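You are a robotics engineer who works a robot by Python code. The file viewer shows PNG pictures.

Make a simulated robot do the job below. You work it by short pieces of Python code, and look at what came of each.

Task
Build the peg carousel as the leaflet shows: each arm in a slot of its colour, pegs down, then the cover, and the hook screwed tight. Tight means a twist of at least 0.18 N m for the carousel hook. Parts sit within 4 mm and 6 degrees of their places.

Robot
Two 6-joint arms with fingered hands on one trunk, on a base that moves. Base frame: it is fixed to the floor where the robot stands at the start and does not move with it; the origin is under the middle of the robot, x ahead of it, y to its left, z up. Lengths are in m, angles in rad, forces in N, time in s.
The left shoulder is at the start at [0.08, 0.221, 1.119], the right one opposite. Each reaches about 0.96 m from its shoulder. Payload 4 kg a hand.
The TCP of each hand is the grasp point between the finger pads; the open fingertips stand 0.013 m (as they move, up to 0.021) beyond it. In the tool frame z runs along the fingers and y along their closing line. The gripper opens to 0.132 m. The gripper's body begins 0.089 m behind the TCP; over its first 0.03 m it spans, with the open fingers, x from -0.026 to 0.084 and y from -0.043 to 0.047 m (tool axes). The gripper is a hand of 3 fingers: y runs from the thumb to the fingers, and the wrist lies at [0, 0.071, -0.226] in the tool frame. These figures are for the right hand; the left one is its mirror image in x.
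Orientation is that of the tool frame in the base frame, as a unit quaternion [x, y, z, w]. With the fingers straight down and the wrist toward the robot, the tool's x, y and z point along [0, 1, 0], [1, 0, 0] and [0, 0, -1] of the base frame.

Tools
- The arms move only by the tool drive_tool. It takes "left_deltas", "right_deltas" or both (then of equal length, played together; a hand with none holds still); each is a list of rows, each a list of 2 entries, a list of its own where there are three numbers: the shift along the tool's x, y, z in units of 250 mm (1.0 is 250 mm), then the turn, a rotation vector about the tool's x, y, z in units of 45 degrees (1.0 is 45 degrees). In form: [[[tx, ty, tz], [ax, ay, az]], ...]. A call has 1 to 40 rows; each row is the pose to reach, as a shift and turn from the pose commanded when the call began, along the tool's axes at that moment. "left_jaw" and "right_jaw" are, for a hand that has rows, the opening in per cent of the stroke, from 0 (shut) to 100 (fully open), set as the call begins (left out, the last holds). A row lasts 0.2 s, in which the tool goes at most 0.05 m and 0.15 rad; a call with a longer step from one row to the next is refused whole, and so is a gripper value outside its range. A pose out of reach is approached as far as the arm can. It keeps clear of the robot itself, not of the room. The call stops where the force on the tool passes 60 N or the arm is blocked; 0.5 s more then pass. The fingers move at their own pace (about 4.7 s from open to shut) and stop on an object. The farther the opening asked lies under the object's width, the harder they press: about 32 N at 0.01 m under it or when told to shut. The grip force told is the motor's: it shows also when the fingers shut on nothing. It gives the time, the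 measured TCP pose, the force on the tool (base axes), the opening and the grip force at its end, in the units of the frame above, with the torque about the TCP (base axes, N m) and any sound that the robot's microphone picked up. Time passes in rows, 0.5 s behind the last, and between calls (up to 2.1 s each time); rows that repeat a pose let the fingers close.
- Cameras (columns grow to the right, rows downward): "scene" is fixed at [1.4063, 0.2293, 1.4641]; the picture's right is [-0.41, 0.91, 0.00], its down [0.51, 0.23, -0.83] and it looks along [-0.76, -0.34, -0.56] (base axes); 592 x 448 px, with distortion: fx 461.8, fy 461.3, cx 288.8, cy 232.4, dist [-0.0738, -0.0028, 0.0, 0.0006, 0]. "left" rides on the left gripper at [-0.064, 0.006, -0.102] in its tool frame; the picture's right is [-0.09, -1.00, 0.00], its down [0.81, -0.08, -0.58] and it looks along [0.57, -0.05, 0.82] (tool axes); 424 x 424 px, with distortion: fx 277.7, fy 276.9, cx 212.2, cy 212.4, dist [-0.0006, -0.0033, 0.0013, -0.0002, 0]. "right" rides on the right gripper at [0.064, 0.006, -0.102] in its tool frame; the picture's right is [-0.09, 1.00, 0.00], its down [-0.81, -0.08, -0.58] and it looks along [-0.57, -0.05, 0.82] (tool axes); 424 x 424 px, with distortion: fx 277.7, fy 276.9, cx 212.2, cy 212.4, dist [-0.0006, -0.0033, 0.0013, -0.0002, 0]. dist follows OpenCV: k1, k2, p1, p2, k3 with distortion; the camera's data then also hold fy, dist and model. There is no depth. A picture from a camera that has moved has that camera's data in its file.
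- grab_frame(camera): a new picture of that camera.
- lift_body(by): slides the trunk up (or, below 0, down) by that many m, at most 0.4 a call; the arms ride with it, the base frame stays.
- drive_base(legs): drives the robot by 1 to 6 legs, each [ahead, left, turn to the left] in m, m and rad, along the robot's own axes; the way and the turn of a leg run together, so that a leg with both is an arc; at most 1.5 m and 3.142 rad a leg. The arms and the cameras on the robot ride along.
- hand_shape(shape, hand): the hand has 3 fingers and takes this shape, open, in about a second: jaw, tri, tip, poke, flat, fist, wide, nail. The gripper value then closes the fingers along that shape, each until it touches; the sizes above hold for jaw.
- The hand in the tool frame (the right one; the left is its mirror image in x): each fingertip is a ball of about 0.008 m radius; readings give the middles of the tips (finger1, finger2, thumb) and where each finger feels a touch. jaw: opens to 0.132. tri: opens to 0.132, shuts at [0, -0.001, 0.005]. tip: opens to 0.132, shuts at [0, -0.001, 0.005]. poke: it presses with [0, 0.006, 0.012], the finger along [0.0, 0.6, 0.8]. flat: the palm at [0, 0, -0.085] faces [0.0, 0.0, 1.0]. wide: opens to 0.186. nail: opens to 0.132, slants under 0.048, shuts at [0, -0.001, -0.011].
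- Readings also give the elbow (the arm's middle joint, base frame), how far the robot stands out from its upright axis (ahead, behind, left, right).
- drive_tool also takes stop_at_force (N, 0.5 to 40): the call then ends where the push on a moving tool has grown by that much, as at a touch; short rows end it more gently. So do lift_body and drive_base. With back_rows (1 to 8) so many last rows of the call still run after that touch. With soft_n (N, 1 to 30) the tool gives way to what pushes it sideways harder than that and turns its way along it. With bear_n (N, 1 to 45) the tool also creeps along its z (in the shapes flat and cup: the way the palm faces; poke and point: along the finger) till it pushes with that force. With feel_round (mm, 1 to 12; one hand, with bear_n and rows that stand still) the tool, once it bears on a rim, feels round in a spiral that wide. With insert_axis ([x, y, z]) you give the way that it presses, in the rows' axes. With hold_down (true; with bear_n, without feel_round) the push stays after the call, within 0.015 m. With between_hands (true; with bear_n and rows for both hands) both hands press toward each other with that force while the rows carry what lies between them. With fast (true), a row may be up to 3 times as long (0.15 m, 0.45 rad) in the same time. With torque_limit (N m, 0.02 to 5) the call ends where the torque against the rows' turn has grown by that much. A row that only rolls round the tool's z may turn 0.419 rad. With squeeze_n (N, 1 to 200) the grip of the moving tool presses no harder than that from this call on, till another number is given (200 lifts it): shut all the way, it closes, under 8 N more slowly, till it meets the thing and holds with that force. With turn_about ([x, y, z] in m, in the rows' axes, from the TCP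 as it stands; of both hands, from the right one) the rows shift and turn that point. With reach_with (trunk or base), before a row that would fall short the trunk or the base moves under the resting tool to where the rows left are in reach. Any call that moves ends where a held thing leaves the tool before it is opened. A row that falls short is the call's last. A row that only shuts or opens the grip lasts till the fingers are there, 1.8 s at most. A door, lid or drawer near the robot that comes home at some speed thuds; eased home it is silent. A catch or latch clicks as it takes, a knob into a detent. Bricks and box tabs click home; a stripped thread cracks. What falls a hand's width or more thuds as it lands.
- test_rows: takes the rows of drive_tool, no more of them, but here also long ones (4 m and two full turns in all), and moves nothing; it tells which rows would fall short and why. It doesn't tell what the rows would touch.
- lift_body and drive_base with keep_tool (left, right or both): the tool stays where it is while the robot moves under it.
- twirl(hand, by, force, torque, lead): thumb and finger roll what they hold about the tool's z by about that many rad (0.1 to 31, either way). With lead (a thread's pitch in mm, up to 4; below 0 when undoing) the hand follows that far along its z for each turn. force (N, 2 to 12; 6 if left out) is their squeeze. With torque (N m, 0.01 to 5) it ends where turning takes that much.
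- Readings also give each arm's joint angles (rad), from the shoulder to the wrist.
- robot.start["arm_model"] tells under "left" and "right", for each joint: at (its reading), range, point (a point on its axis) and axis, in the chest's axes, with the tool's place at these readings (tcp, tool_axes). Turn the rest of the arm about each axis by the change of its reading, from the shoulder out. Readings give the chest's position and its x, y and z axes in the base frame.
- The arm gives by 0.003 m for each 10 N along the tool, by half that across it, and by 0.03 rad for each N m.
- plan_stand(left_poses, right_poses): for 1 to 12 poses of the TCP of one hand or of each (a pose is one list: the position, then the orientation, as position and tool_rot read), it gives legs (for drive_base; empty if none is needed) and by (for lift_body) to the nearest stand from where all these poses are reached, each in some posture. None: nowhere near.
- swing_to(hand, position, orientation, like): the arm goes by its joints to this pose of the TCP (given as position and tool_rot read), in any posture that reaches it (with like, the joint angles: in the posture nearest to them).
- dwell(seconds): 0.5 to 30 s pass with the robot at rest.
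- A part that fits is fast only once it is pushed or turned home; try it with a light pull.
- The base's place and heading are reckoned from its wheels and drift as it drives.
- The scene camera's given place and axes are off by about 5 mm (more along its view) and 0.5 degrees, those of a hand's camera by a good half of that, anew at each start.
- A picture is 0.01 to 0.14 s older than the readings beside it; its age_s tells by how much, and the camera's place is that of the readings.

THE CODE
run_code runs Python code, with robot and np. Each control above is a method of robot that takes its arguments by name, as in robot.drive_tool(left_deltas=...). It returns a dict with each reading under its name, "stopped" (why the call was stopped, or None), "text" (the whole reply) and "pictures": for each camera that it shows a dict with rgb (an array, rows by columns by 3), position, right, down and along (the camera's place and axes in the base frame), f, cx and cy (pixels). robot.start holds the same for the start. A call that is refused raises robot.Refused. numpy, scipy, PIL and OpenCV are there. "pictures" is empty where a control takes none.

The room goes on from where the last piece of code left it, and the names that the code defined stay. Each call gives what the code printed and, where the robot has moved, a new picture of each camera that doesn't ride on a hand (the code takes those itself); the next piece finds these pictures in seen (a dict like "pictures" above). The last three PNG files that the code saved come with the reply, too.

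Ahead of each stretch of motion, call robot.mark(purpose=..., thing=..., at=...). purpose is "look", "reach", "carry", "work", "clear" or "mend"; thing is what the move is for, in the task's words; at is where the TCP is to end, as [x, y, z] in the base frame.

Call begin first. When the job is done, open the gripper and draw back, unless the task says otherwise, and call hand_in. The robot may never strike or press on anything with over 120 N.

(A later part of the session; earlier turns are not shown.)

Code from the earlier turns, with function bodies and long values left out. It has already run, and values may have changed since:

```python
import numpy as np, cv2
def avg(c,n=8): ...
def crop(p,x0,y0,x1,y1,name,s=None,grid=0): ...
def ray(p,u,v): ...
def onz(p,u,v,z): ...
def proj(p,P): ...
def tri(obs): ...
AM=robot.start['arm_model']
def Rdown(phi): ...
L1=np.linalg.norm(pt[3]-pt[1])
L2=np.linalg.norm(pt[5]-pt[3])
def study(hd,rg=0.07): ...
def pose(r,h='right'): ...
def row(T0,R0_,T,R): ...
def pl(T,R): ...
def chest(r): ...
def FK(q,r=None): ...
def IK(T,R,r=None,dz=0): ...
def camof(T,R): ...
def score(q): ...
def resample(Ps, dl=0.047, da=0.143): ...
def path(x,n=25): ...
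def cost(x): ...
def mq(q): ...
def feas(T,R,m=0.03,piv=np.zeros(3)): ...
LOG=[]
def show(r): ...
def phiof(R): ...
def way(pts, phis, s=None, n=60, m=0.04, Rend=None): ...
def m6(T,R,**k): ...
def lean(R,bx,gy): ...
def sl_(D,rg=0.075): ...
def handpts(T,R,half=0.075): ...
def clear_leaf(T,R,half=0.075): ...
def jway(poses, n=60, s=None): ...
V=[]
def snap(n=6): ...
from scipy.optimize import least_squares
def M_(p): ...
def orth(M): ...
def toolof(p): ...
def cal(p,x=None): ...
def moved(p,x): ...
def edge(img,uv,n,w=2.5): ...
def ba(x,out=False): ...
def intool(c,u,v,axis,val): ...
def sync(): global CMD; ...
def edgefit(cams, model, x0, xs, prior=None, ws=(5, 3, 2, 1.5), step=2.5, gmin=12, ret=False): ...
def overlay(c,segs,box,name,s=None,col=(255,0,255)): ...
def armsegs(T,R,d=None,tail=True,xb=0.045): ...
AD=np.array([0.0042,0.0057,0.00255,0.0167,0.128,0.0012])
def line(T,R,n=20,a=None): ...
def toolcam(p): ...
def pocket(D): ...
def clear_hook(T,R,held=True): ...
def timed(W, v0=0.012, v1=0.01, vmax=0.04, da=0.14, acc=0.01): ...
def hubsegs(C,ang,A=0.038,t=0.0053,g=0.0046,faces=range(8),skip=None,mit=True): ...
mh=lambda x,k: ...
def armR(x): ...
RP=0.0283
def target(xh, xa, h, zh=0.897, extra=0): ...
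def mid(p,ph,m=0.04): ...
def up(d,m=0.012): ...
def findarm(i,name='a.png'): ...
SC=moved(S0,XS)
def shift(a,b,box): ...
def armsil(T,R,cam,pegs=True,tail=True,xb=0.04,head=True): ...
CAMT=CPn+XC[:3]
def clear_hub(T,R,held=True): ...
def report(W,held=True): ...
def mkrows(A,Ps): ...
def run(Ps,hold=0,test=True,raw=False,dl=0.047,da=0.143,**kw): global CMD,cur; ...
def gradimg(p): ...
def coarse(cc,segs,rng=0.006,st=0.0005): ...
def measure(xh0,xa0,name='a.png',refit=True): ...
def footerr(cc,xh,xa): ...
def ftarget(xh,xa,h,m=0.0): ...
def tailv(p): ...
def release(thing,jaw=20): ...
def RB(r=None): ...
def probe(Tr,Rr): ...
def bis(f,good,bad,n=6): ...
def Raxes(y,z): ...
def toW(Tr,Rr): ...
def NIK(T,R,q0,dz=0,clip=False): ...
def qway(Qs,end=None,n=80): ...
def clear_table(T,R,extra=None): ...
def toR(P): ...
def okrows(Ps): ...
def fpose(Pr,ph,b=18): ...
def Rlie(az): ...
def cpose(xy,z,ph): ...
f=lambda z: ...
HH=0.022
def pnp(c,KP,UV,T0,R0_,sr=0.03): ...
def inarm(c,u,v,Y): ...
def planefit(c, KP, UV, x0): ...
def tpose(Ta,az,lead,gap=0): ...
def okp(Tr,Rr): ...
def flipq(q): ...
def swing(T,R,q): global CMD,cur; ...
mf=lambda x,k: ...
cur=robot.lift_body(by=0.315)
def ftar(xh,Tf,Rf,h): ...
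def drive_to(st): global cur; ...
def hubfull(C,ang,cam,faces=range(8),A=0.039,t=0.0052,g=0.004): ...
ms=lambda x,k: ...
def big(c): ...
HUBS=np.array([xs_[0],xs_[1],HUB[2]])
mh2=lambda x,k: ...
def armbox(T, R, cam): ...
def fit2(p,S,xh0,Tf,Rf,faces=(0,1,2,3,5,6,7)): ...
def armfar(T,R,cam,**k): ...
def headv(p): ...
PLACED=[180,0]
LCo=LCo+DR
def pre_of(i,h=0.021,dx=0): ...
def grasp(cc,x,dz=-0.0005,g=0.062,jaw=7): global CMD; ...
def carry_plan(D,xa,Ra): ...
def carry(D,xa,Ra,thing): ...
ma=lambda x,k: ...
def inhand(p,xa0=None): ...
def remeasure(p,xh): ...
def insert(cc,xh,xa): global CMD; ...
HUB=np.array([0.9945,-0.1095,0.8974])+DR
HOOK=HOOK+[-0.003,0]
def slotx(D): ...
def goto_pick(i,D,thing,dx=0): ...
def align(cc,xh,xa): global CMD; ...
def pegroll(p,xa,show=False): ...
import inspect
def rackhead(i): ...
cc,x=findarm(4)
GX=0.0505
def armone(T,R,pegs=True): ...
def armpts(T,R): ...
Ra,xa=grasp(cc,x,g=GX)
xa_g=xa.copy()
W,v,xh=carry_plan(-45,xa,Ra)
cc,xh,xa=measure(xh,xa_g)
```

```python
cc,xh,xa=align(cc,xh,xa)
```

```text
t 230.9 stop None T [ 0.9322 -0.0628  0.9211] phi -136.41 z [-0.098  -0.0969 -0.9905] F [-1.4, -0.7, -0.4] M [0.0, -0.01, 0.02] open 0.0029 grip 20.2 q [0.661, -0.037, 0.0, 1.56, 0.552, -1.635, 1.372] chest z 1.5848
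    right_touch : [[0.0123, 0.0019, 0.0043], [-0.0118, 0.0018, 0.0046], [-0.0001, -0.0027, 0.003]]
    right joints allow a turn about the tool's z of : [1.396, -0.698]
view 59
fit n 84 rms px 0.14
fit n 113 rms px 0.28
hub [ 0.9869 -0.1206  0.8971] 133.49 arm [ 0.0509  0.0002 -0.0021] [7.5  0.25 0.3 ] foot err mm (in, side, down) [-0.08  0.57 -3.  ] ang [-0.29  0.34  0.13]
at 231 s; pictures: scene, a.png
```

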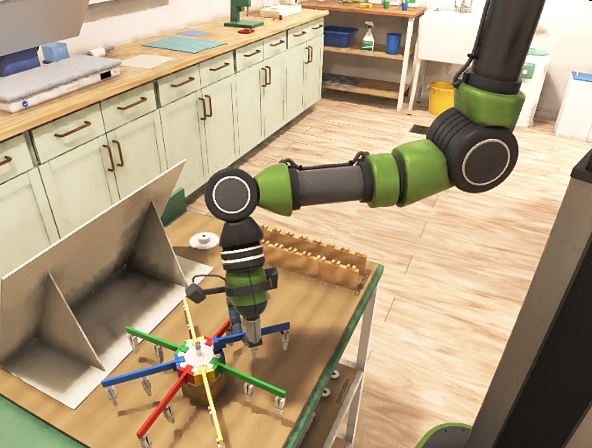

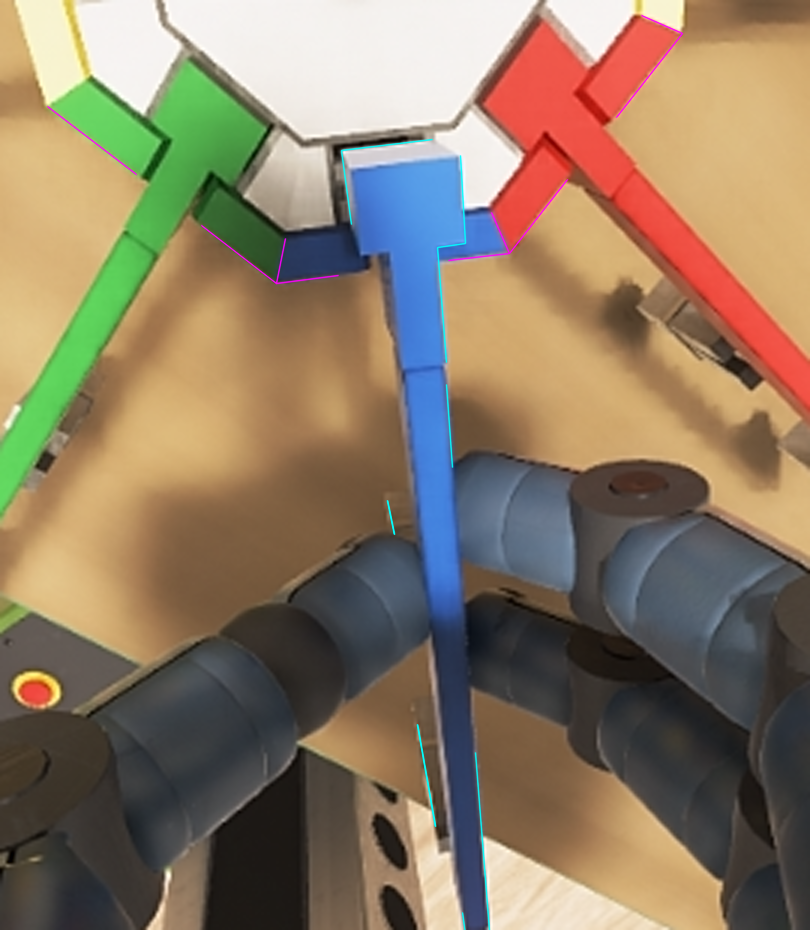

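```python
CMD=(cc['T'],cc['R'])
run([ftarget(xh,xa,h) for h in (0.0005,-0.002,-0.0055,-0.0105,-0.0155,-0.02,-0.0235)],raw=True,stop_at_force=3)
p=snap();crop(p,70,0,340,160,'a.png',s=4)
S=avg('scene',8);crop(S,140,305,260,425,'b.png',grid=10)
c2=cal(p);print('went down',cc['T'][2]-c2['T'][2])
```

```text
t 232.9 stop None T [ 0.9333 -0.0628  0.8943] phi -136.36 z [-0.1014 -0.0846 -0.9912] F [-0.6, 0.0, 1.2] M [0.01, -0.02, 0.01] open 0.0029 grip 20.0 q [0.661, -0.016, 0.0, 1.461, 0.553, -1.576, 1.335] chest z 1.5848
    right_touch : [[0.0116, 0.0019, 0.0044], [-0.0125, 0.0023, 0.0041], [0.0008, -0.0027, 0.003]]
    right joints allow a turn about the tool's z of : [1.396, -0.873]
view 60
went down 0.02535834124817249
at 233 s; pictures: scene, a.png, b.png
```

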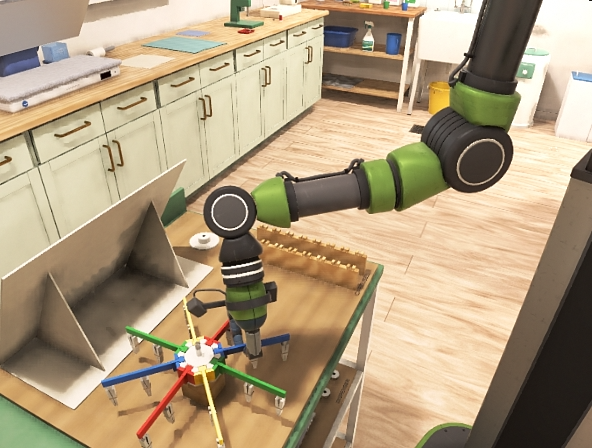

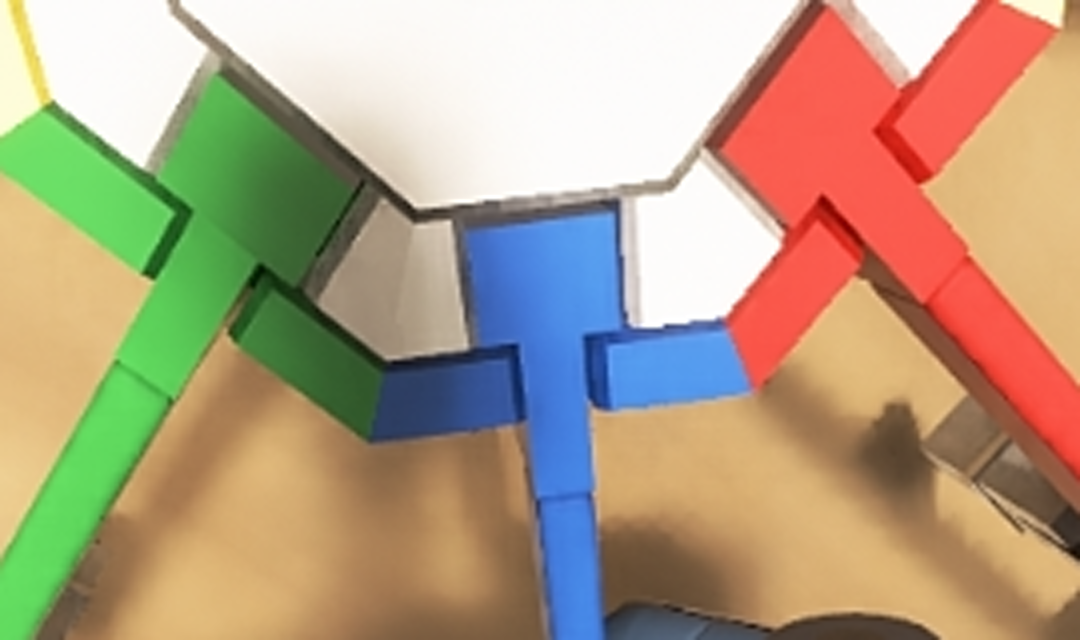

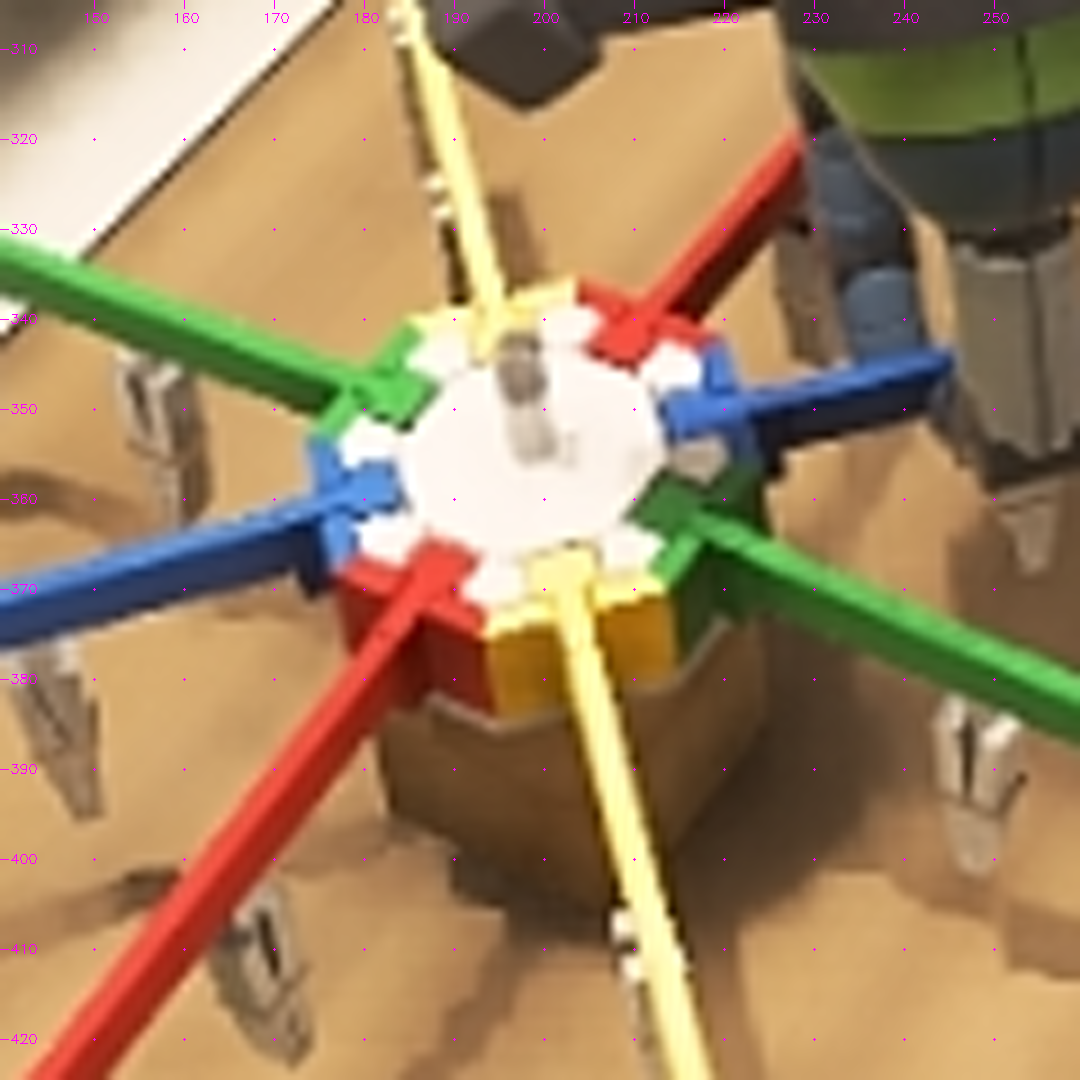

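```python
COV=np.array([0.617,-0.360,0.815])
for i,p in enumerate(V):
    c=cal(p);d=COV-c['position']
    if d@c['along']>0:
        uv=proj(c,COV[None])[0]
        if 0<uv[0]<424 and 0<uv[1]<424:print(i,uv.round(),np.linalg.norm(d).round(3))
print(LCo)
```

```text
4 [404. 296.] 0.491
25 [312. 295.] 0.365
37 [172. 370.] 0.464
38 [177. 369.] 0.461
39 [176. 369.] 0.461
40 [174. 391.] 0.449
[[ 0.687  -0.4745  0.805 ]
 [ 1.115  -0.4845  0.805 ]
 [ 1.12   -0.3305  1.07  ]
 [ 0.692  -0.3215  1.07  ]]
at 233 s; pictures: none, as the robot has not moved
```

```python
from PIL import Image
ims=[]
for i in (4,25,38,40):
    c=cal(V[i]);uv=proj(c,COV[None])[0].round().astype(int);pad=np.pad(c['rgb'],((50,50),(50,50),(0,0)))
    ims.append(cv2.resize(pad[uv[1]+50-40:uv[1]+50+40,uv[0]+50-45:uv[0]+50+45].astype(np.uint8),None,fx=6,fy=6,interpolation=cv2.INTER_CUBIC));print(i,uv,c['position'])
Image.fromarray(np.vstack([np.hstack(ims[:2]),np.hstack(ims[2:])])).save('a.png')
crop(S,175,220,235,262,'b.png',grid=5)
```

```text
4 [404 296] [ 0.9714 -0.0935  1.0266]
25 [312 295] [ 0.8014 -0.1215  1.0208]
38 [177 369] [ 0.9619 -0.1324  1.0201]
40 [174 391] [ 0.9617 -0.135   0.9943]
at 233 s; pictures: a.png, b.png
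```

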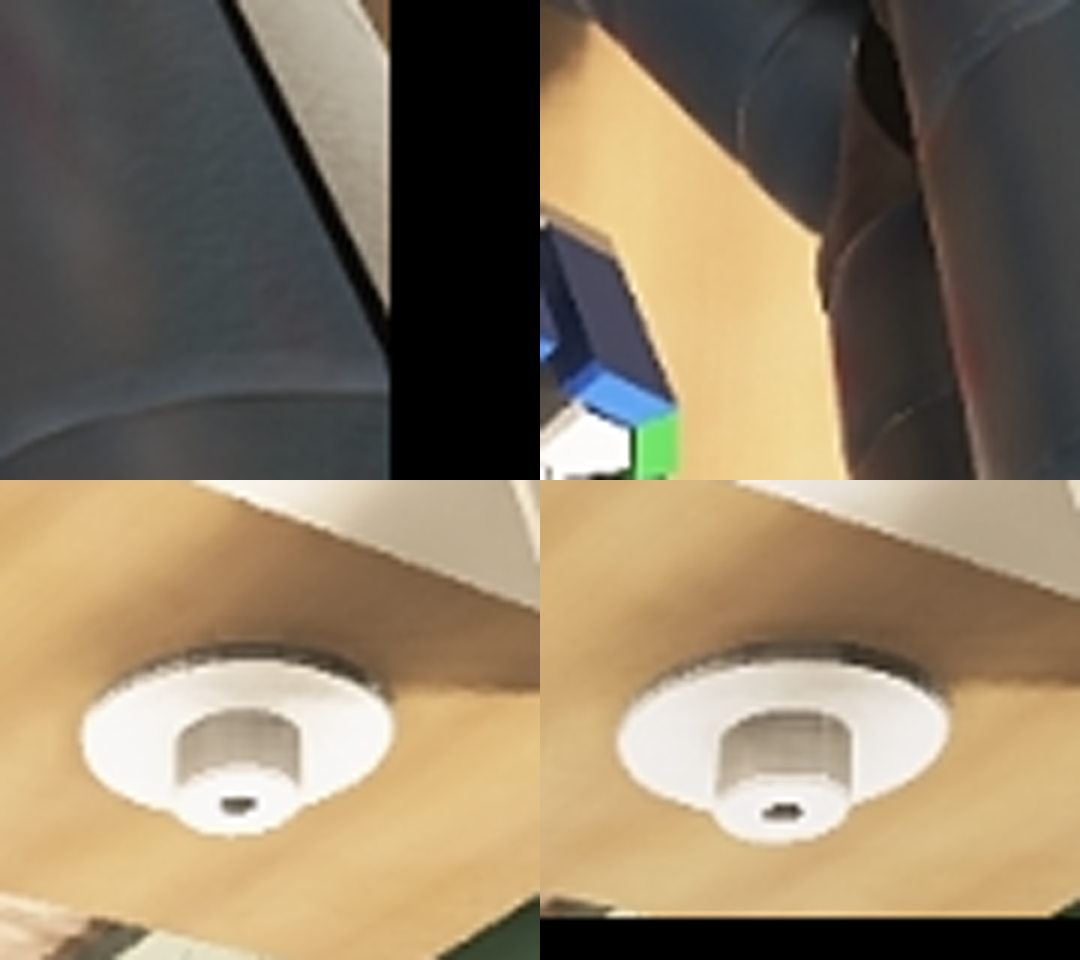

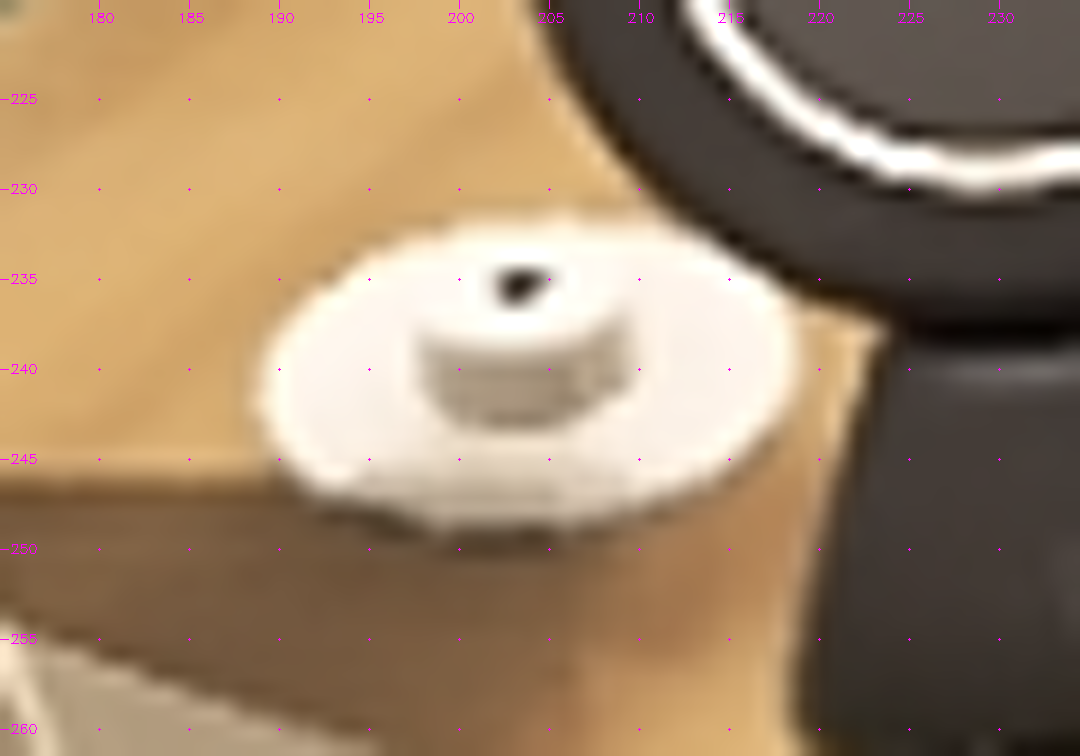

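```python
def circ(c,r,a0=0,a1=360,n=16,R=np.eye(3)):
    a=np.radians(np.linspace(a0,a1,n+1));k=1/np.cos((a[1]-a[0])/2)**.66
    P=np.array(c)+(r*k*np.c_[np.cos(a),np.sin(a),0*a])@R.T;return [np.array([P[i],P[i+1]]) for i in range(n)]
c38=cal(V[38]);o=np.array([177-45,369-40])
px=lambda u,v:o+(np.array([u,v-480])+.5)/6-.5
ZT=0.805
def ringres(c,uvs,cen,r):
    P=np.array([onz(c,u,v,cen[2]) for u,v in uvs]);return (np.hypot(*(P-cen)[:,:2].T)-r)*1000
top=[px(*a) for a in [(80,735),(396,735),(240,658),(150,676),(330,672),(130,796),(350,788)]]
bot=[px(*a) for a in [(240,643),(330,658)]]
kb=[px(*a) for a in [(240,708),(200,714),(280,716)]]
kt=[px(*a) for a in [(240,766),(240,836),(173,800),(303,798)]]
def f(x):
    return np.r_[ringres(c38,top,np.r_[x[:2],ZT+x[3]],x[2]),ringres(c38,bot,np.r_[x[:2],ZT],x[2]),ringres(c38,kb,np.r_[x[:2],ZT+x[3]],x[4]),ringres(c38,kt,np.r_[x[:2],ZT+x[5]],x[4]),(onz(c38,*px(238,803),ZT+x[5])[:2]-x[:2])*1000]
s=least_squares(f,[0.617,-0.36,0.037,0.004,0.014,0.02]);print(s.x,s.fun.round(1))
print('hole',np.linalg.norm(onz(c38,*px(219,803),ZT+s.x[5])-onz(c38,*px(257,803),ZT+s.x[5])))
COV=np.r_[s.x[:2],ZT+s.x[5]]
for dz in (0,-0.04,-0.08,-0.1,-0.12,-0.16,-0.2):
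    print('dz',dz)
    for nm,T in (('cov',COV+[0,0,0]),('cov+5',COV+[0,0,0.05]),('hub',np.r_[HUB[:2],0.92]),('hub+',np.r_[HUB[:2],0.955]),('hook',np.r_[HOOK[:2],0.825])):
        print('  ',nm,' '.join('%d:%.2f'%(ph,m6(T,Rdown(ph),dz=dz)) for ph in range(-225,136,45)))
```

```text
[ 0.5941 -0.3657  0.0387  0.0035  0.0165  0.0178] [ 0.4  0.5  0.5  0.2 -0.7 -1.3  0.6  0.7 -0.9 -0.2  0.6 -1.2  1.4  0.9 -0.9 -0.5 -0.1 -0.4]
hole 0.009181065883945901
dz 0
   cov -225:nan -180:nan -135:nan -90:nan -45:nan 0:nan 45:nan 90:nan 135:nan
   cov+5 -225:nan -180:nan -135:nan -90:nan -45:nan 0:nan 45:nan 90:1.62 135:nan
   hub -225:1.20 -180:0.85 -135:0.37 -90:0.05 -45:-0.04 0:0.11 45:0.48 90:0.97 135:1.20
   hub+ -225:1.10 -180:0.76 -135:0.29 -90:-0.06 -45:-0.17 0:0.01 45:0.40 90:0.88 135:1.10
   hook -225:1.22 -180:0.70 -135:0.34 -90:0.20 -45:0.26 0:0.53 45:1.00 90:1.48 135:1.22
dz -0.04
   cov -225:nan -180:nan -135:nan -90:nan -45:nan 0:nan 45:nan 90:nan 135:nan
   cov+5 -225:1.07 -180:nan -135:nan -90:nan -45:nan 0:nan 45:1.24 90:1.39 135:1.07
   hub -225:1.09 -180:0.75 -135:0.28 -90:-0.07 -45:-0.18 0:-0.01 45:0.39 90:0.87 135:1.09
   hub+ -225:0.98 -180:0.67 -135:0.20 -90:-0.17 -45:-0.29 0:-0.10 45:0.31 90:0.78 135:0.98
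   hook -225:1.12 -180:0.59 -135:0.21 -90:0.04 -45:0.11 0:0.42 45:0.91 90:1.36 135:1.12
dz -0.08
   cov -225:nan -180:nan -135:nan -90:nan -45:nan 0:nan 45:1.29 90:1.44 135:nan
   cov+5 -225:0.91 -180:nan -135:nan -90:nan -45:nan 0:0.74 45:1.10 90:1.24 135:0.91
   hub -225:0.97 -180:0.65 -135:0.18 -90:-0.19 -45:-0.31 0:-0.11 45:0.30 90:0.76 135:0.97
   hub+ -225:0.87 -180:0.57 -135:0.11 -90:-0.28 -45:-0.41 0:-0.20 45:0.22 90:0.68 135:0.87
   hook -225:1.02 -180:0.50 -135:0.09 -90:-0.10 -45:-0.02 0:0.32 45:0.81 90:1.24 135:1.02
dz -0.1
   cov -225:1.02 -180:nan -135:nan -90:nan -45:nan 0:nan 45:1.20 90:1.35 135:1.02
   cov+5 -225:0.85 -180:nan -135:nan -90:nan -45:nan 0:0.66 45:1.04 90:1.18 135:0.85
   hub -225:0.91 -180:0.61 -135:0.14 -90:-0.24 -45:-0.37 0:-0.16 45:0.25 90:0.71 135:0.91
   hub+ -225:0.81 -180:0.52 -135:0.07 -90:-0.32 -45:-0.47 0:-0.24 45:0.18 90:0.63 135:0.81
   hook -225:0.97 -180:0.45 -135:0.04 -90:-0.16 -45:-0.07 0:0.27 45:0.77 90:1.18 135:0.97
dz -0.12
   cov -225:0.95 -180:nan -135:nan -90:nan -45:nan 0:0.81 45:1.13 90:1.28 135:0.95
   cov+5 -225:0.80 -180:0.47 -135:nan -90:nan -45:nan 0:0.59 45:0.98 90:1.11 135:0.80
   hub -225:0.85 -180:0.56 -135:0.10 -90:-0.29 -45:-0.42 0:-0.21 45:0.21 90:0.66 135:0.85
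   hub+ -225:0.75 -180:0.48 -135:0.02 -90:-0.37 -45:-0.52 0:-0.29 45:0.14 90:0.57 135:0.75
   hook -225:0.92 -180:0.41 -135:-0.02 -90:-0.22 -45:-0.13 0:0.22 45:0.72 90:1.13 135:0.92
dz -0.16
   cov -225:0.82 -180:0.54 -135:nan -90:nan -45:nan 0:0.63 45:1.01 90:1.14 135:0.82
   cov+5 -225:0.69 -180:0.32 -135:nan -90:nan -45:0.23 0:0.49 45:0.87 90:1.00 135:0.69
   hub -225:0.74 -180:0.46 -135:0.01 -90:-0.38 -45:-0.53 0:-0.30 45:0.13 90:0.56 135:0.74
   hub+ -225:0.63 -180:0.38 -135:-0.05 -90:-0.46 -45:-0.63 0:-0.37 45:0.06 90:0.47 135:0.63
   hook -225:0.82 -180:0.32 -135:-0.12 -90:-0.34 -45:-0.24 0:0.13 45:0.63 90:1.01 135:0.82
dz -0.2
   cov -225:0.72 -180:0.35 -135:nan -90:nan -45:nan 0:0.51 45:0.90 90:1.02 135:0.72
   cov+5 -225:0.60 -180:0.21 -135:0.01 -90:nan -45:0.06 0:0.39 45:0.77 90:0.88 135:0.60
   hub -225:0.62 -180:0.37 -135:-0.06 -90:-0.47 -45:-0.64 0:-0.38 45:0.05 90:0.46 135:0.62
   hub+ -225:0.51 -180:0.28 -135:-0.13 -90:-0.54 -45:-0.73 0:-0.45 45:-0.02 90:0.37 135:0.51
   hook -225:0.72 -180:0.23 -135:-0.21 -90:-0.46 -45:-0.34 0:0.04 45:0.53 90:0.90 135:0.72
at 233 s; pictures: none, as the robot has not moved
```

```python
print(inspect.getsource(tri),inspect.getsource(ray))
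sc=dict(SC);off=np.r_[HUB[:2]-HUBS[:2],0]
for z in (0.818,0.823,0.828,0.833):print(z,onz(SC,203.3,235.2,z)+off,onz(c38,*px(238,803),z))
seenop={}
for r in LOG:
    if 'right_fingertips' in r: seenop[round(r['right_opening'],2)]=np.array(r['right_fingertips'])[:,2]
for k in sorted(seenop):print(k,seenop[k])
print(AM['right']['range'])
C0=np.array([0.603,-0.364,0.823])
for ph in (-200,-210,-220,-230,-240):
    print(ph,[None if IK(C0+[0,0,h],Rdown(ph),dz=dz) is None else IK(C0+[0,0,h],Rdown(ph),dz=dz)[[3,6]].round(2) for dz in (-0.1,-0.12,-0.14) for h in (0,)],IK(np.r_[HUB[:2],0.92],Rdown(ph)).round(2))
```

```text
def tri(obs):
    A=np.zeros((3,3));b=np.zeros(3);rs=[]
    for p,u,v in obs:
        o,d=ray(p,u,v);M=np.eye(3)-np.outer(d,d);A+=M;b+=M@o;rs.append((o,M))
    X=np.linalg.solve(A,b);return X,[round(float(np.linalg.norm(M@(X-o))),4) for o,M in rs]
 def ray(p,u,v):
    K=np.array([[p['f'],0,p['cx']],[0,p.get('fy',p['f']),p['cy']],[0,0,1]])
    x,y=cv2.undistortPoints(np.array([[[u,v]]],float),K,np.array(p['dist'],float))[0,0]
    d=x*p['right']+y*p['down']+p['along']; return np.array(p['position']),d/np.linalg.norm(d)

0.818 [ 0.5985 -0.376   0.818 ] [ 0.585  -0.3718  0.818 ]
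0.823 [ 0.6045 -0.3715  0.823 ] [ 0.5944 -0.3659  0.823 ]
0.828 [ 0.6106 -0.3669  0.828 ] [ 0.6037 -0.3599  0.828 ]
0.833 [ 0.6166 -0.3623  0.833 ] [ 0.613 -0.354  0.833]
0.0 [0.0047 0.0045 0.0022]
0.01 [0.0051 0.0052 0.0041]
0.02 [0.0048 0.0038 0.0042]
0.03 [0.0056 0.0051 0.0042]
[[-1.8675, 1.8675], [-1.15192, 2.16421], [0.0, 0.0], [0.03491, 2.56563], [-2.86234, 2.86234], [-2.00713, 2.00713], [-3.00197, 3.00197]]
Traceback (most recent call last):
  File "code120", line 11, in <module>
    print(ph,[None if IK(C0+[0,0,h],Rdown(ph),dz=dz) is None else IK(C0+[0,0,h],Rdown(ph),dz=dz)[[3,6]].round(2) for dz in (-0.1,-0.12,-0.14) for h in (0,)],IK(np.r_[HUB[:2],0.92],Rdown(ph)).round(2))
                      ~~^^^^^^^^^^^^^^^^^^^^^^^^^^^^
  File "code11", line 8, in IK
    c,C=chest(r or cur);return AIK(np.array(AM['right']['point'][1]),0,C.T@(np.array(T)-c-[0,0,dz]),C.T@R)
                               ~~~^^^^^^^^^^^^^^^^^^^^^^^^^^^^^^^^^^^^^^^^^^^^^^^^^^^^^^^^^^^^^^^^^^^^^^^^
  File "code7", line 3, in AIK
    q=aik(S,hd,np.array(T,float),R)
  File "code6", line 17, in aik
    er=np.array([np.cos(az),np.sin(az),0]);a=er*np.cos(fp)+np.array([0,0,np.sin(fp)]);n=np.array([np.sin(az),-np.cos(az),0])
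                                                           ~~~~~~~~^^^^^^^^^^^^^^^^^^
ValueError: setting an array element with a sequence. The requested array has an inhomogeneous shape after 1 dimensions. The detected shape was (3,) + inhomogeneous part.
at 233 s; pictures: none, as the robot has not moved
```

```python
_pt=np.array(AM['left']['point']);off=np.arctan2(0.0574,0.9984)-np.arctan2(*(_pt[5]-_pt[3])[[2,0]])
print(IK(*CMD).round(3),cur['right_joint angles'],L1,L2)
import types,builtins
used=set()
def names(co):
    s_=set(co.co_names)
    for c_ in co.co_consts:
        if isinstance(c_,types.CodeType):s_|=names(c_)
    return s_
for n_,f_ in list(globals().items()):
    if isinstance(f_,types.FunctionType) and f_.__code__.co_filename.startswith('code'):used|=names(f_.__code__)
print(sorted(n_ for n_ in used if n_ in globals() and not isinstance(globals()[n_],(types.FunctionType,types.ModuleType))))
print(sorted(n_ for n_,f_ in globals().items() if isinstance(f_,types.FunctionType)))
COV=np.array([0.602,-0.366,0.824])
for ph in (-200,-210,-220,-230,-240):
    print(ph,[None if IK(COV,Rdown(ph),dz=dz) is None else IK(COV,Rdown(ph),dz=dz)[[3,6]].round(2) for dz in (-0.1,-0.12,-0.14)],IK(np.r_[HUB[:2],0.92],Rdown(ph)).round(2))
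```

```text
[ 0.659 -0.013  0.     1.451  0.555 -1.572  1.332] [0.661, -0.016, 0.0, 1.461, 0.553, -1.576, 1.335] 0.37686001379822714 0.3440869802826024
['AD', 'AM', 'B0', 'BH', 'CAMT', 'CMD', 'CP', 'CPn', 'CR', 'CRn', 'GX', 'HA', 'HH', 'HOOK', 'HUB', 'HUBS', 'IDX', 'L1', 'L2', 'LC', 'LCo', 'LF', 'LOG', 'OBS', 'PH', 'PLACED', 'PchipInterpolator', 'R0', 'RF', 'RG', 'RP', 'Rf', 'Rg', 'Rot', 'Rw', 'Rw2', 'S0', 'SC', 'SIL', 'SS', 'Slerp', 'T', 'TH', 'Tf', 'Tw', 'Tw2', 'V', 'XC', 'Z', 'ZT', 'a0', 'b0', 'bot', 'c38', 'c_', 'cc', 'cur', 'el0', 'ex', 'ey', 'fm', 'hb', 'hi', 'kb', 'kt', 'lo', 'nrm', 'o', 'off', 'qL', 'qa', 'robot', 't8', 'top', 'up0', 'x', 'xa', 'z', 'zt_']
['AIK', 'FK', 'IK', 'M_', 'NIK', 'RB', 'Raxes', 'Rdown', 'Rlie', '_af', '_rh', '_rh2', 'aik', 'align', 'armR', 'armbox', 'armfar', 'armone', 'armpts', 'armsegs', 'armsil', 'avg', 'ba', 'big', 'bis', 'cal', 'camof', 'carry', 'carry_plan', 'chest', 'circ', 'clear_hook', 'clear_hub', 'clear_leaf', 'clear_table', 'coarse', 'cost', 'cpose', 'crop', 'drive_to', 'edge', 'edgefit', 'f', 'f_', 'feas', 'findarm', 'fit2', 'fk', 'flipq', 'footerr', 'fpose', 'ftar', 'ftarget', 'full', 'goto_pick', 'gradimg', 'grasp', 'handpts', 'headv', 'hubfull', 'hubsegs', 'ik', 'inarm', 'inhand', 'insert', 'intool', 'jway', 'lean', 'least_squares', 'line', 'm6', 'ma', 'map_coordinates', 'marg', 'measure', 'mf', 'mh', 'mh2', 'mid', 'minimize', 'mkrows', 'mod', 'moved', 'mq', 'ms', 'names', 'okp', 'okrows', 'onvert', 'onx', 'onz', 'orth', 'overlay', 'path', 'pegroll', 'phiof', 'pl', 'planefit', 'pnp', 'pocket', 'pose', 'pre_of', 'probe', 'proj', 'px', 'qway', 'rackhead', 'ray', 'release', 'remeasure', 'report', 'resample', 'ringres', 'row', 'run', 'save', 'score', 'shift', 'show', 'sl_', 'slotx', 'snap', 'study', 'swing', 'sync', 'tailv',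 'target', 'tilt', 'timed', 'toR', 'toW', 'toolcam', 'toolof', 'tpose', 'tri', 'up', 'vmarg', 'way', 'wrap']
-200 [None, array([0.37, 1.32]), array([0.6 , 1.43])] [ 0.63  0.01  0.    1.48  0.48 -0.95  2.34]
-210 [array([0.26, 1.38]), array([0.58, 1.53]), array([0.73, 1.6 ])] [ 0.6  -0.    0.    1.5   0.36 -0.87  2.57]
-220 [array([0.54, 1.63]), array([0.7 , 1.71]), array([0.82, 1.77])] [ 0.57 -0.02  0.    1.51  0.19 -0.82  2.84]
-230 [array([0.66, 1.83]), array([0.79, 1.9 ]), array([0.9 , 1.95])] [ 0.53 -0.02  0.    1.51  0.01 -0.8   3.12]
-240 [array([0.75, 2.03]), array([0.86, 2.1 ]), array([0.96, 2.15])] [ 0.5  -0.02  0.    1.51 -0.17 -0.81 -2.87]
at 233 s; pictures: none, as the robot has not moved
```

```python
release('second blue arm');PLACED.append(-45);sync()
H_=COV+[0,0,0.11+0.042]
W_=jway([up(0.035),mid(np.array([0.86,-0.10,0.965]),-150),mid(np.array([0.69,-0.18,0.975]),-185),mid(np.array([0.61,-0.28,0.977]),-212),(H_,Rdown(-225))],n=50)
v_=[min(clear_leaf(*p,0.03) for p in W_),min(clear_hook(*p,False) for p in W_),min(clear_hub(*p,False) for p in W_ if p[0][2]>CMD[0][2]+0.034)]
print(v_);assert v_[0]>0.03 and v_[1]>0.02 and v_[2]>0.01
robot.mark(purpose='reach',thing='cover',at=list(map(float,COV)))
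run(timed(W_,v0=0.01,v1=0.012,acc=0.009),raw=True,right_jaw=32)
assert not cur['stopped']
print('left',cur['left_position'])
cur=robot.lift_body(by=-0.11);LOG.append(cur);show(cur);sync()
p=snap();cc=cal(p)
def covsegs(cen,R1=0.038,r1=0.016,t=0.0035,h=0.018,rh=0.004,R=np.eye(3)):
    n_=R[:,2];return circ(cen,r1,R=R)+circ(cen,rh,n=8,R=R)+circ(cen-(h-t)*n_,R1,n=24,R=R)
overlay(cc,covsegs(COV),(0,0,424,424),'a.png',s=2)
```

```text
t 234.2 stop None T [ 0.9331 -0.0628  0.8939] phi -136.36 z [-0.1033 -0.0839 -0.9911] F [0.5, -0.4, -0.1] M [-0.03, -0.01, 0.02] open 0.0261 grip 0.0 q [0.661, -0.016, 0.0, 1.461, 0.552, -1.578, 1.335] chest z 1.5848
    left_mean force : [-0.05, 0.14, -0.12]
    right_mean force : [0.35, -0.03, 0.22]
    right joints allow a turn about the tool's z of : [1.396, -0.873]
[[0.0121, 0.0214, 0.0057], [-0.0113, 0.0201, 0.0048], [0.0007, -0.0217, 0.0039]]
[np.float64(0.042656125508411635), np.float64(0.04847903141669356), np.float64(0.014980412638389156)]
t 238.1 stop None T [ 0.603  -0.365   0.9746] phi 135.18 z [ 0.0063  0.0005 -1.    ] F [0.2, -0.3, -1.0] M [0.04, 0.02, 0.02] open 0.0421 grip 0.1 q [1.51, 0.529, 0.0, 0.923, 0.672, -1.169, 1.883] chest z 1.5856
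    right joints allow a turn about the tool's z of : [0.873, -0.698]
left [1.4692, 0.4111, 1.0552]
t 240.0 stop None T [ 0.6013 -0.3662  0.865 ] phi 135.18 z [ 0.0052 -0.0022 -1.    ] F [-0.3, 0.1, -0.4] M [0.0, 0.03, -0.02] open 0.0421 grip 0.1 q [1.51, 0.527, 0.0, 0.927, 0.672, -1.169, 1.881] chest z 1.4741
view 61
at 240 s; pictures: scene, a.png
```

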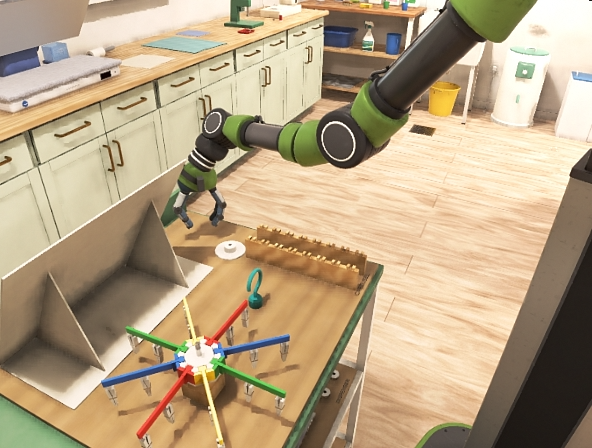

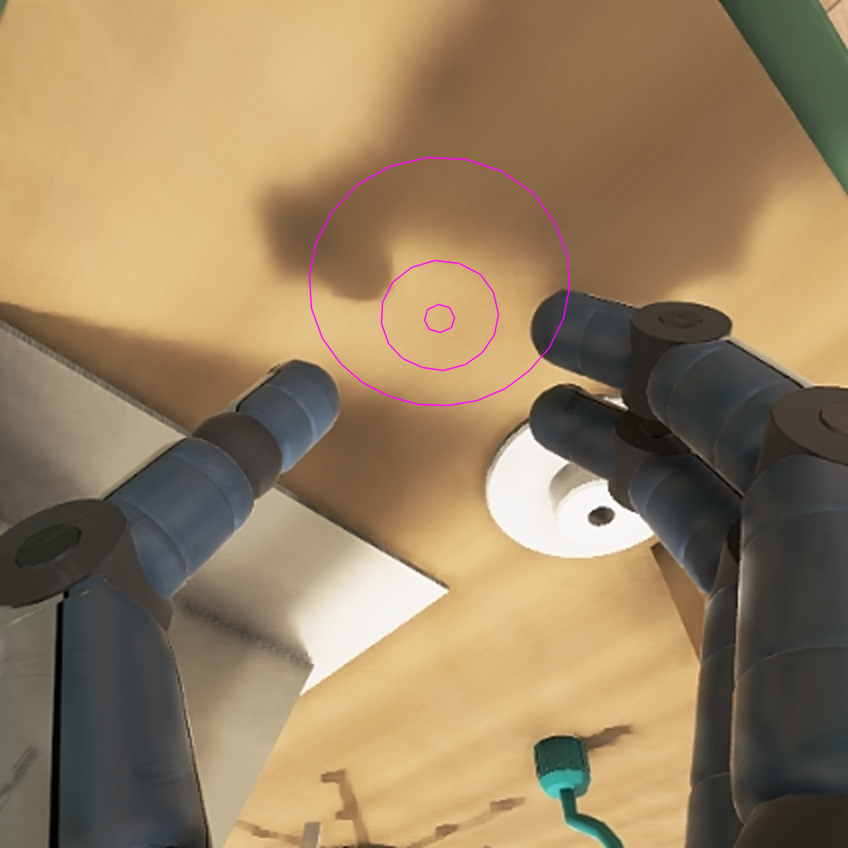

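```python
for r_ in LOG[-3:]:print({k_:v for k_,v in r_.items() if 'sound' in k_ or 'hear' in k_},r_['text'][:160].replace('\n',' '),'...',[w for w in ('thud','click','sound','crack') if w in r_['text']])
S_old=S;S=avg('scene',8)
d_=np.abs(S['rgb'].astype(float)-S_old['rgb']).max(2)
Image.fromarray(cv2.resize(np.clip(d_*4,0,255).astype(np.uint8)[150:,:400],None,fx=2.5,fy=2.5)).save('a.png')
crop(S,165,170,305,320,'b.png',grid=10)
p2=snap();crop(p2,220,170,360,300,'c.png',grid=10)
print(cur['right_fingertips'])
```

```text
{} clock: 234.2 left_position: [1.469, 0.4122, 1.0546] left_tool_rot: [0.794, 0.555, 0.141, 0.202] left_force: [-0.7, 0.2, -0.3] left_mean force: [-0.05, 0.14, -0. ... []
{} clock: 238.1 left_position: [1.4692, 0.4111, 1.0552] left_tool_rot: [0.795, 0.555, 0.142, 0.201] left_force: [1.0, 0.3, -0.9] left_torque: [0.0, 0.03, 0.0] left ... []
{} clock: 240.0 left_position: [1.468, 0.4132, 0.9454] left_tool_rot: [0.795, 0.555, 0.142, 0.201] left_force: [0.2, -0.6, 0.4] left_torque: [0.01, 0.0, -0.02] lef ... []
view 62
[[0.012, 0.0293, 0.0051], [-0.0117, 0.0297, 0.0049], [0.0005, -0.0295, 0.0039]]
at 240 s; pictures: a.png, b.png, c.png
```

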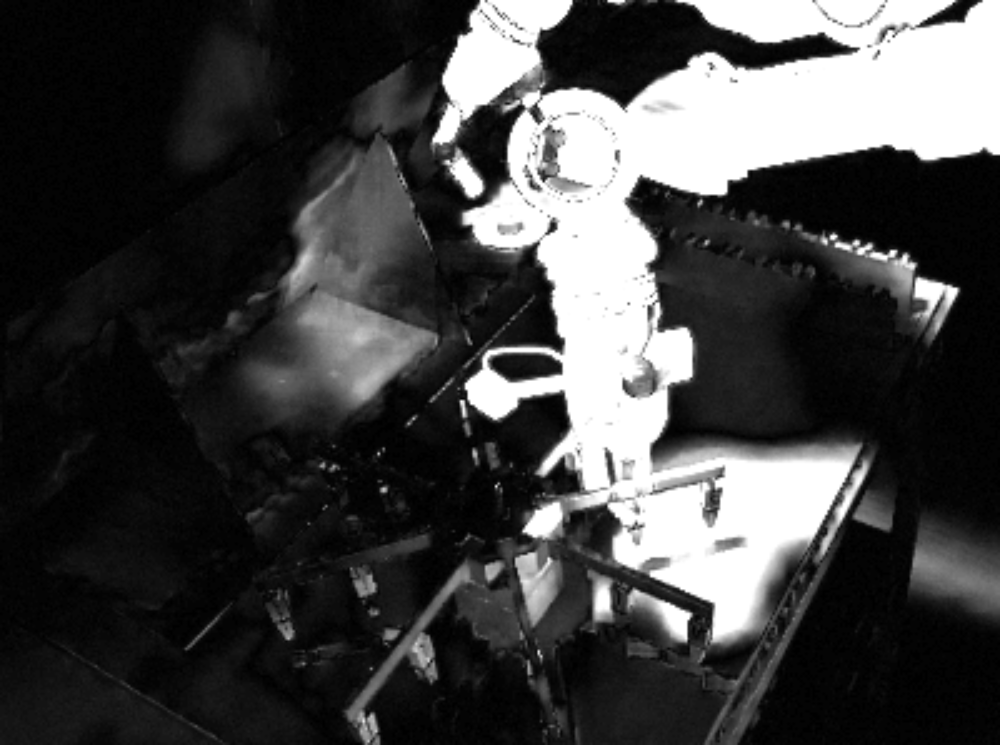

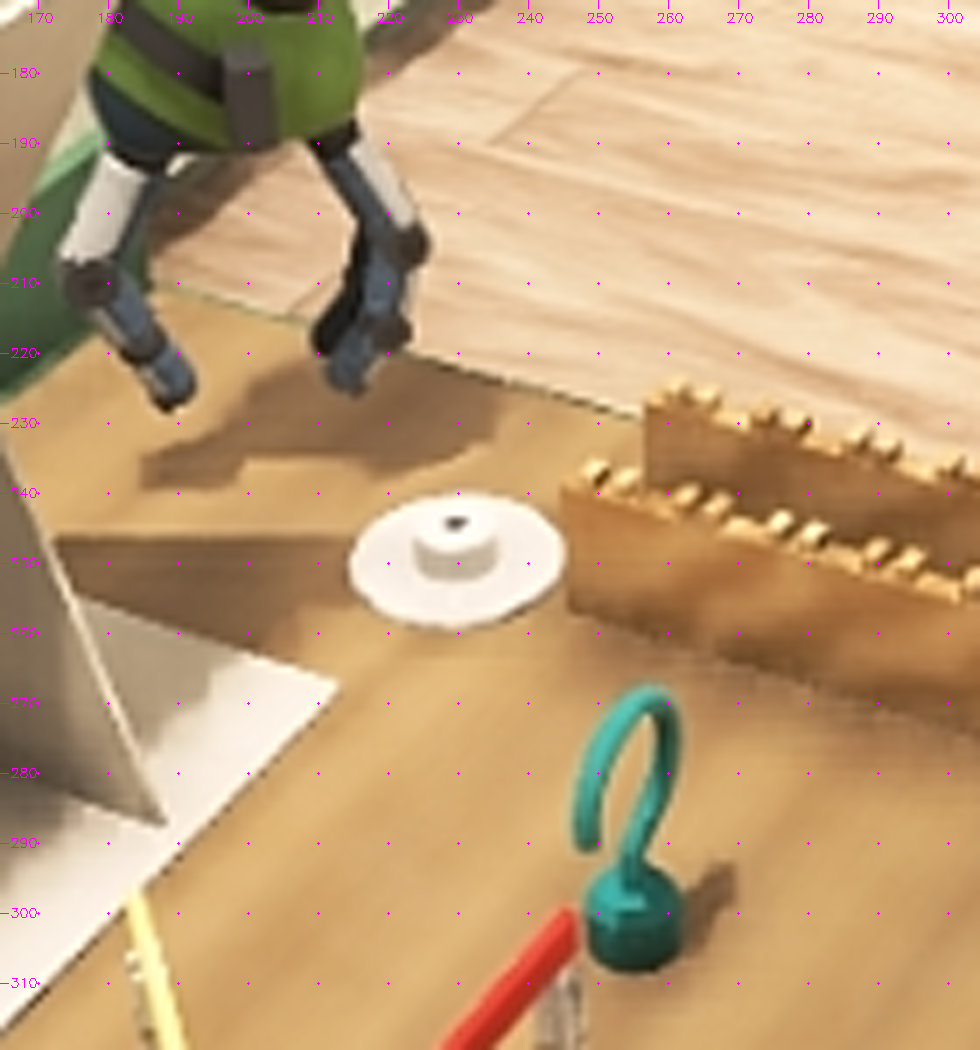

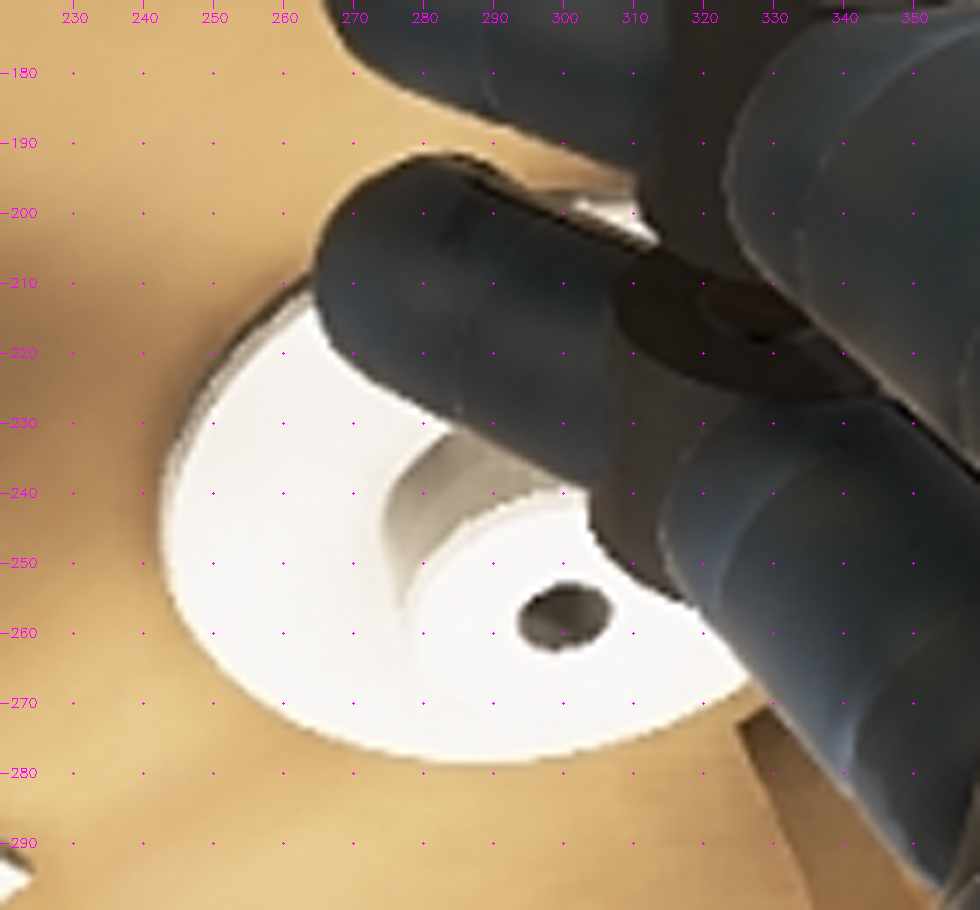

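```python
cc=cal(p2);dS=np.r_[HUB[:2]-HUBS[:2],0]
for z_ in (0.819,0.823,0.827):print(z_,onz(cc,300.3,257.7,z_),onz(SC,229.7,244.3,z_)+dS)
tp=[(243.7,245),(250,263.5),(270,276),(290,278.6),(310,274.6),(325,267.5),(250,226),(260,214.5),(306,198.6)]
bt=[(250,222),(260,211.2),(304,196.6)]
kb_=[(275,243),(280,233.5)]
kt_=[(290,242.3),(299,239.7),(280.5,250)]
def fc(x_):
    return np.r_[ringres(cc,tp,np.r_[x_[:2],ZT+x_[3]],x_[2]),ringres(cc,bt,np.r_[x_[:2],ZT],x_[2]),ringres(cc,kb_,np.r_[x_[:2],ZT+x_[3]],x_[4]),ringres(cc,kt_,np.r_[x_[:2],ZT+x_[5]-0.0005],x_[4]),(onz(cc,300.3,257.7,ZT+x_[5])[:2]-x_[:2])*2000]
s_=least_squares(fc,[0.6,-0.29,0.037,0.004,0.014,0.02]);print(s_.x,s_.fun.round(1))
COV=np.r_[s_.x[:2],ZT+s_.x[5]]
print('hole',ringres(cc,[(293.6,258.5),(307,256.5),(300.5,252.8),(299.5,262.6)],COV,0))
print('comb1 foot',onz(cc,324.5,272.8,ZT),'scene',onz(SC,245.5,256,ZT)+dS,onz(SC,244.5,238.8,0.862)+dS,onz(SC,256.5,226.5,0.862)+dS)
c51=cal(V[51]);print('comb end',[onz(c51,60+u/3,v/3,0.863).round(4) for u,v in ((757,260),(752,323))])
print('leaflet plate corner',onz(cc,224,294,ZT+.002))
for ph in (-170,-180,-190,-200,-210):
    q_=IK(COV,Rdown(ph));print(ph,None if q_ is None else q_.round(2),clear_leaf(COV,Rdown(ph),0.03),clear_leaf(COV+[0,0,.11],Rdown(ph),0.03))
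```

```text
0.819 [ 0.6249 -0.2685  0.819 ] [ 0.6064 -0.2942  0.819 ]
0.823 [ 0.623  -0.2723  0.823 ] [ 0.6112 -0.291   0.823 ]
0.827 [ 0.6211 -0.2762  0.827 ] [ 0.616  -0.2879  0.827 ]
[ 0.6224 -0.273   0.039   0.0035  0.0161  0.0186] [-0.4  0.1  0.3  0.5 -0.2 -0.7 -0.3  0.2  0.6 -0.1  0.1 -0.  -0.8 -0.3  0.5  0.4  0.2  0.5  0.2]
hole [4.7795 4.496  4.5242 5.1675]
comb1 foot [ 0.6301 -0.2261  0.805 ] scene [ 0.6161 -0.2456  0.805 ] [ 0.6245 -0.2403  0.862 ] [ 0.5664 -0.2395  0.862 ]
comb end [array([ 0.6249, -0.2327,  0.863 ]), array([ 0.6152, -0.2326,  0.863 ])]
leaflet plate corner [ 0.7033 -0.2733  0.807 ]
-170 [ 1.52  0.46  0.    0.91  0.62 -1.71  1.08] 0.05286488495774612 0.03557598564828554
-180 [ 1.53  0.41  0.    0.98  0.66 -1.63  1.22] 0.06203975362547223 0.03731303425488092
-190 [ 1.53  0.37  0.    1.05  0.69 -1.54  1.37] 0.07248692699399042 0.03731303425488092
-200 [ 1.53  0.33  0.    1.11  0.71 -1.45  1.51] 0.07738719516907842 0.03731303425488092
-210 [ 1.53  0.29  0.    1.17  0.7  -1.35  1.66] 0.07738719516907842 0.03731303425488092
at 240 s; pictures: none, as the robot has not moved
```

```python
ZT=0.812;COV=np.array([0.619,-0.279,0.8298]);c62=cc
robot.mark(purpose='reach',thing='cover',at=list(map(float,COV)))
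run(timed(line(COV+[0,0,0.028],Rdown(-188)),v0=0.015,v1=0.012,acc=0.012),raw=True)
p=snap();cc=cal(p)
overlay(cc,covsegs(COV,0.0373,0.0154),(100,40,340,280),'a.png',s=4)
```

```text
t 241.9 stop None T [ 0.6186 -0.28    0.858 ] phi 171.72 z [-0.0072 -0.0009 -1.    ] F [0.0, -0.6, -0.2] M [-0.01, 0.0, 0.01] open 0.0421 grip 0.1 q [1.536, 0.374, 0.0, 1.148, 0.684, -1.637, 1.403] chest z 1.4742
    right joints allow a turn about the tool's z of : [1.396, -0.873]
view 63
at 242 s; pictures: scene, a.png
```

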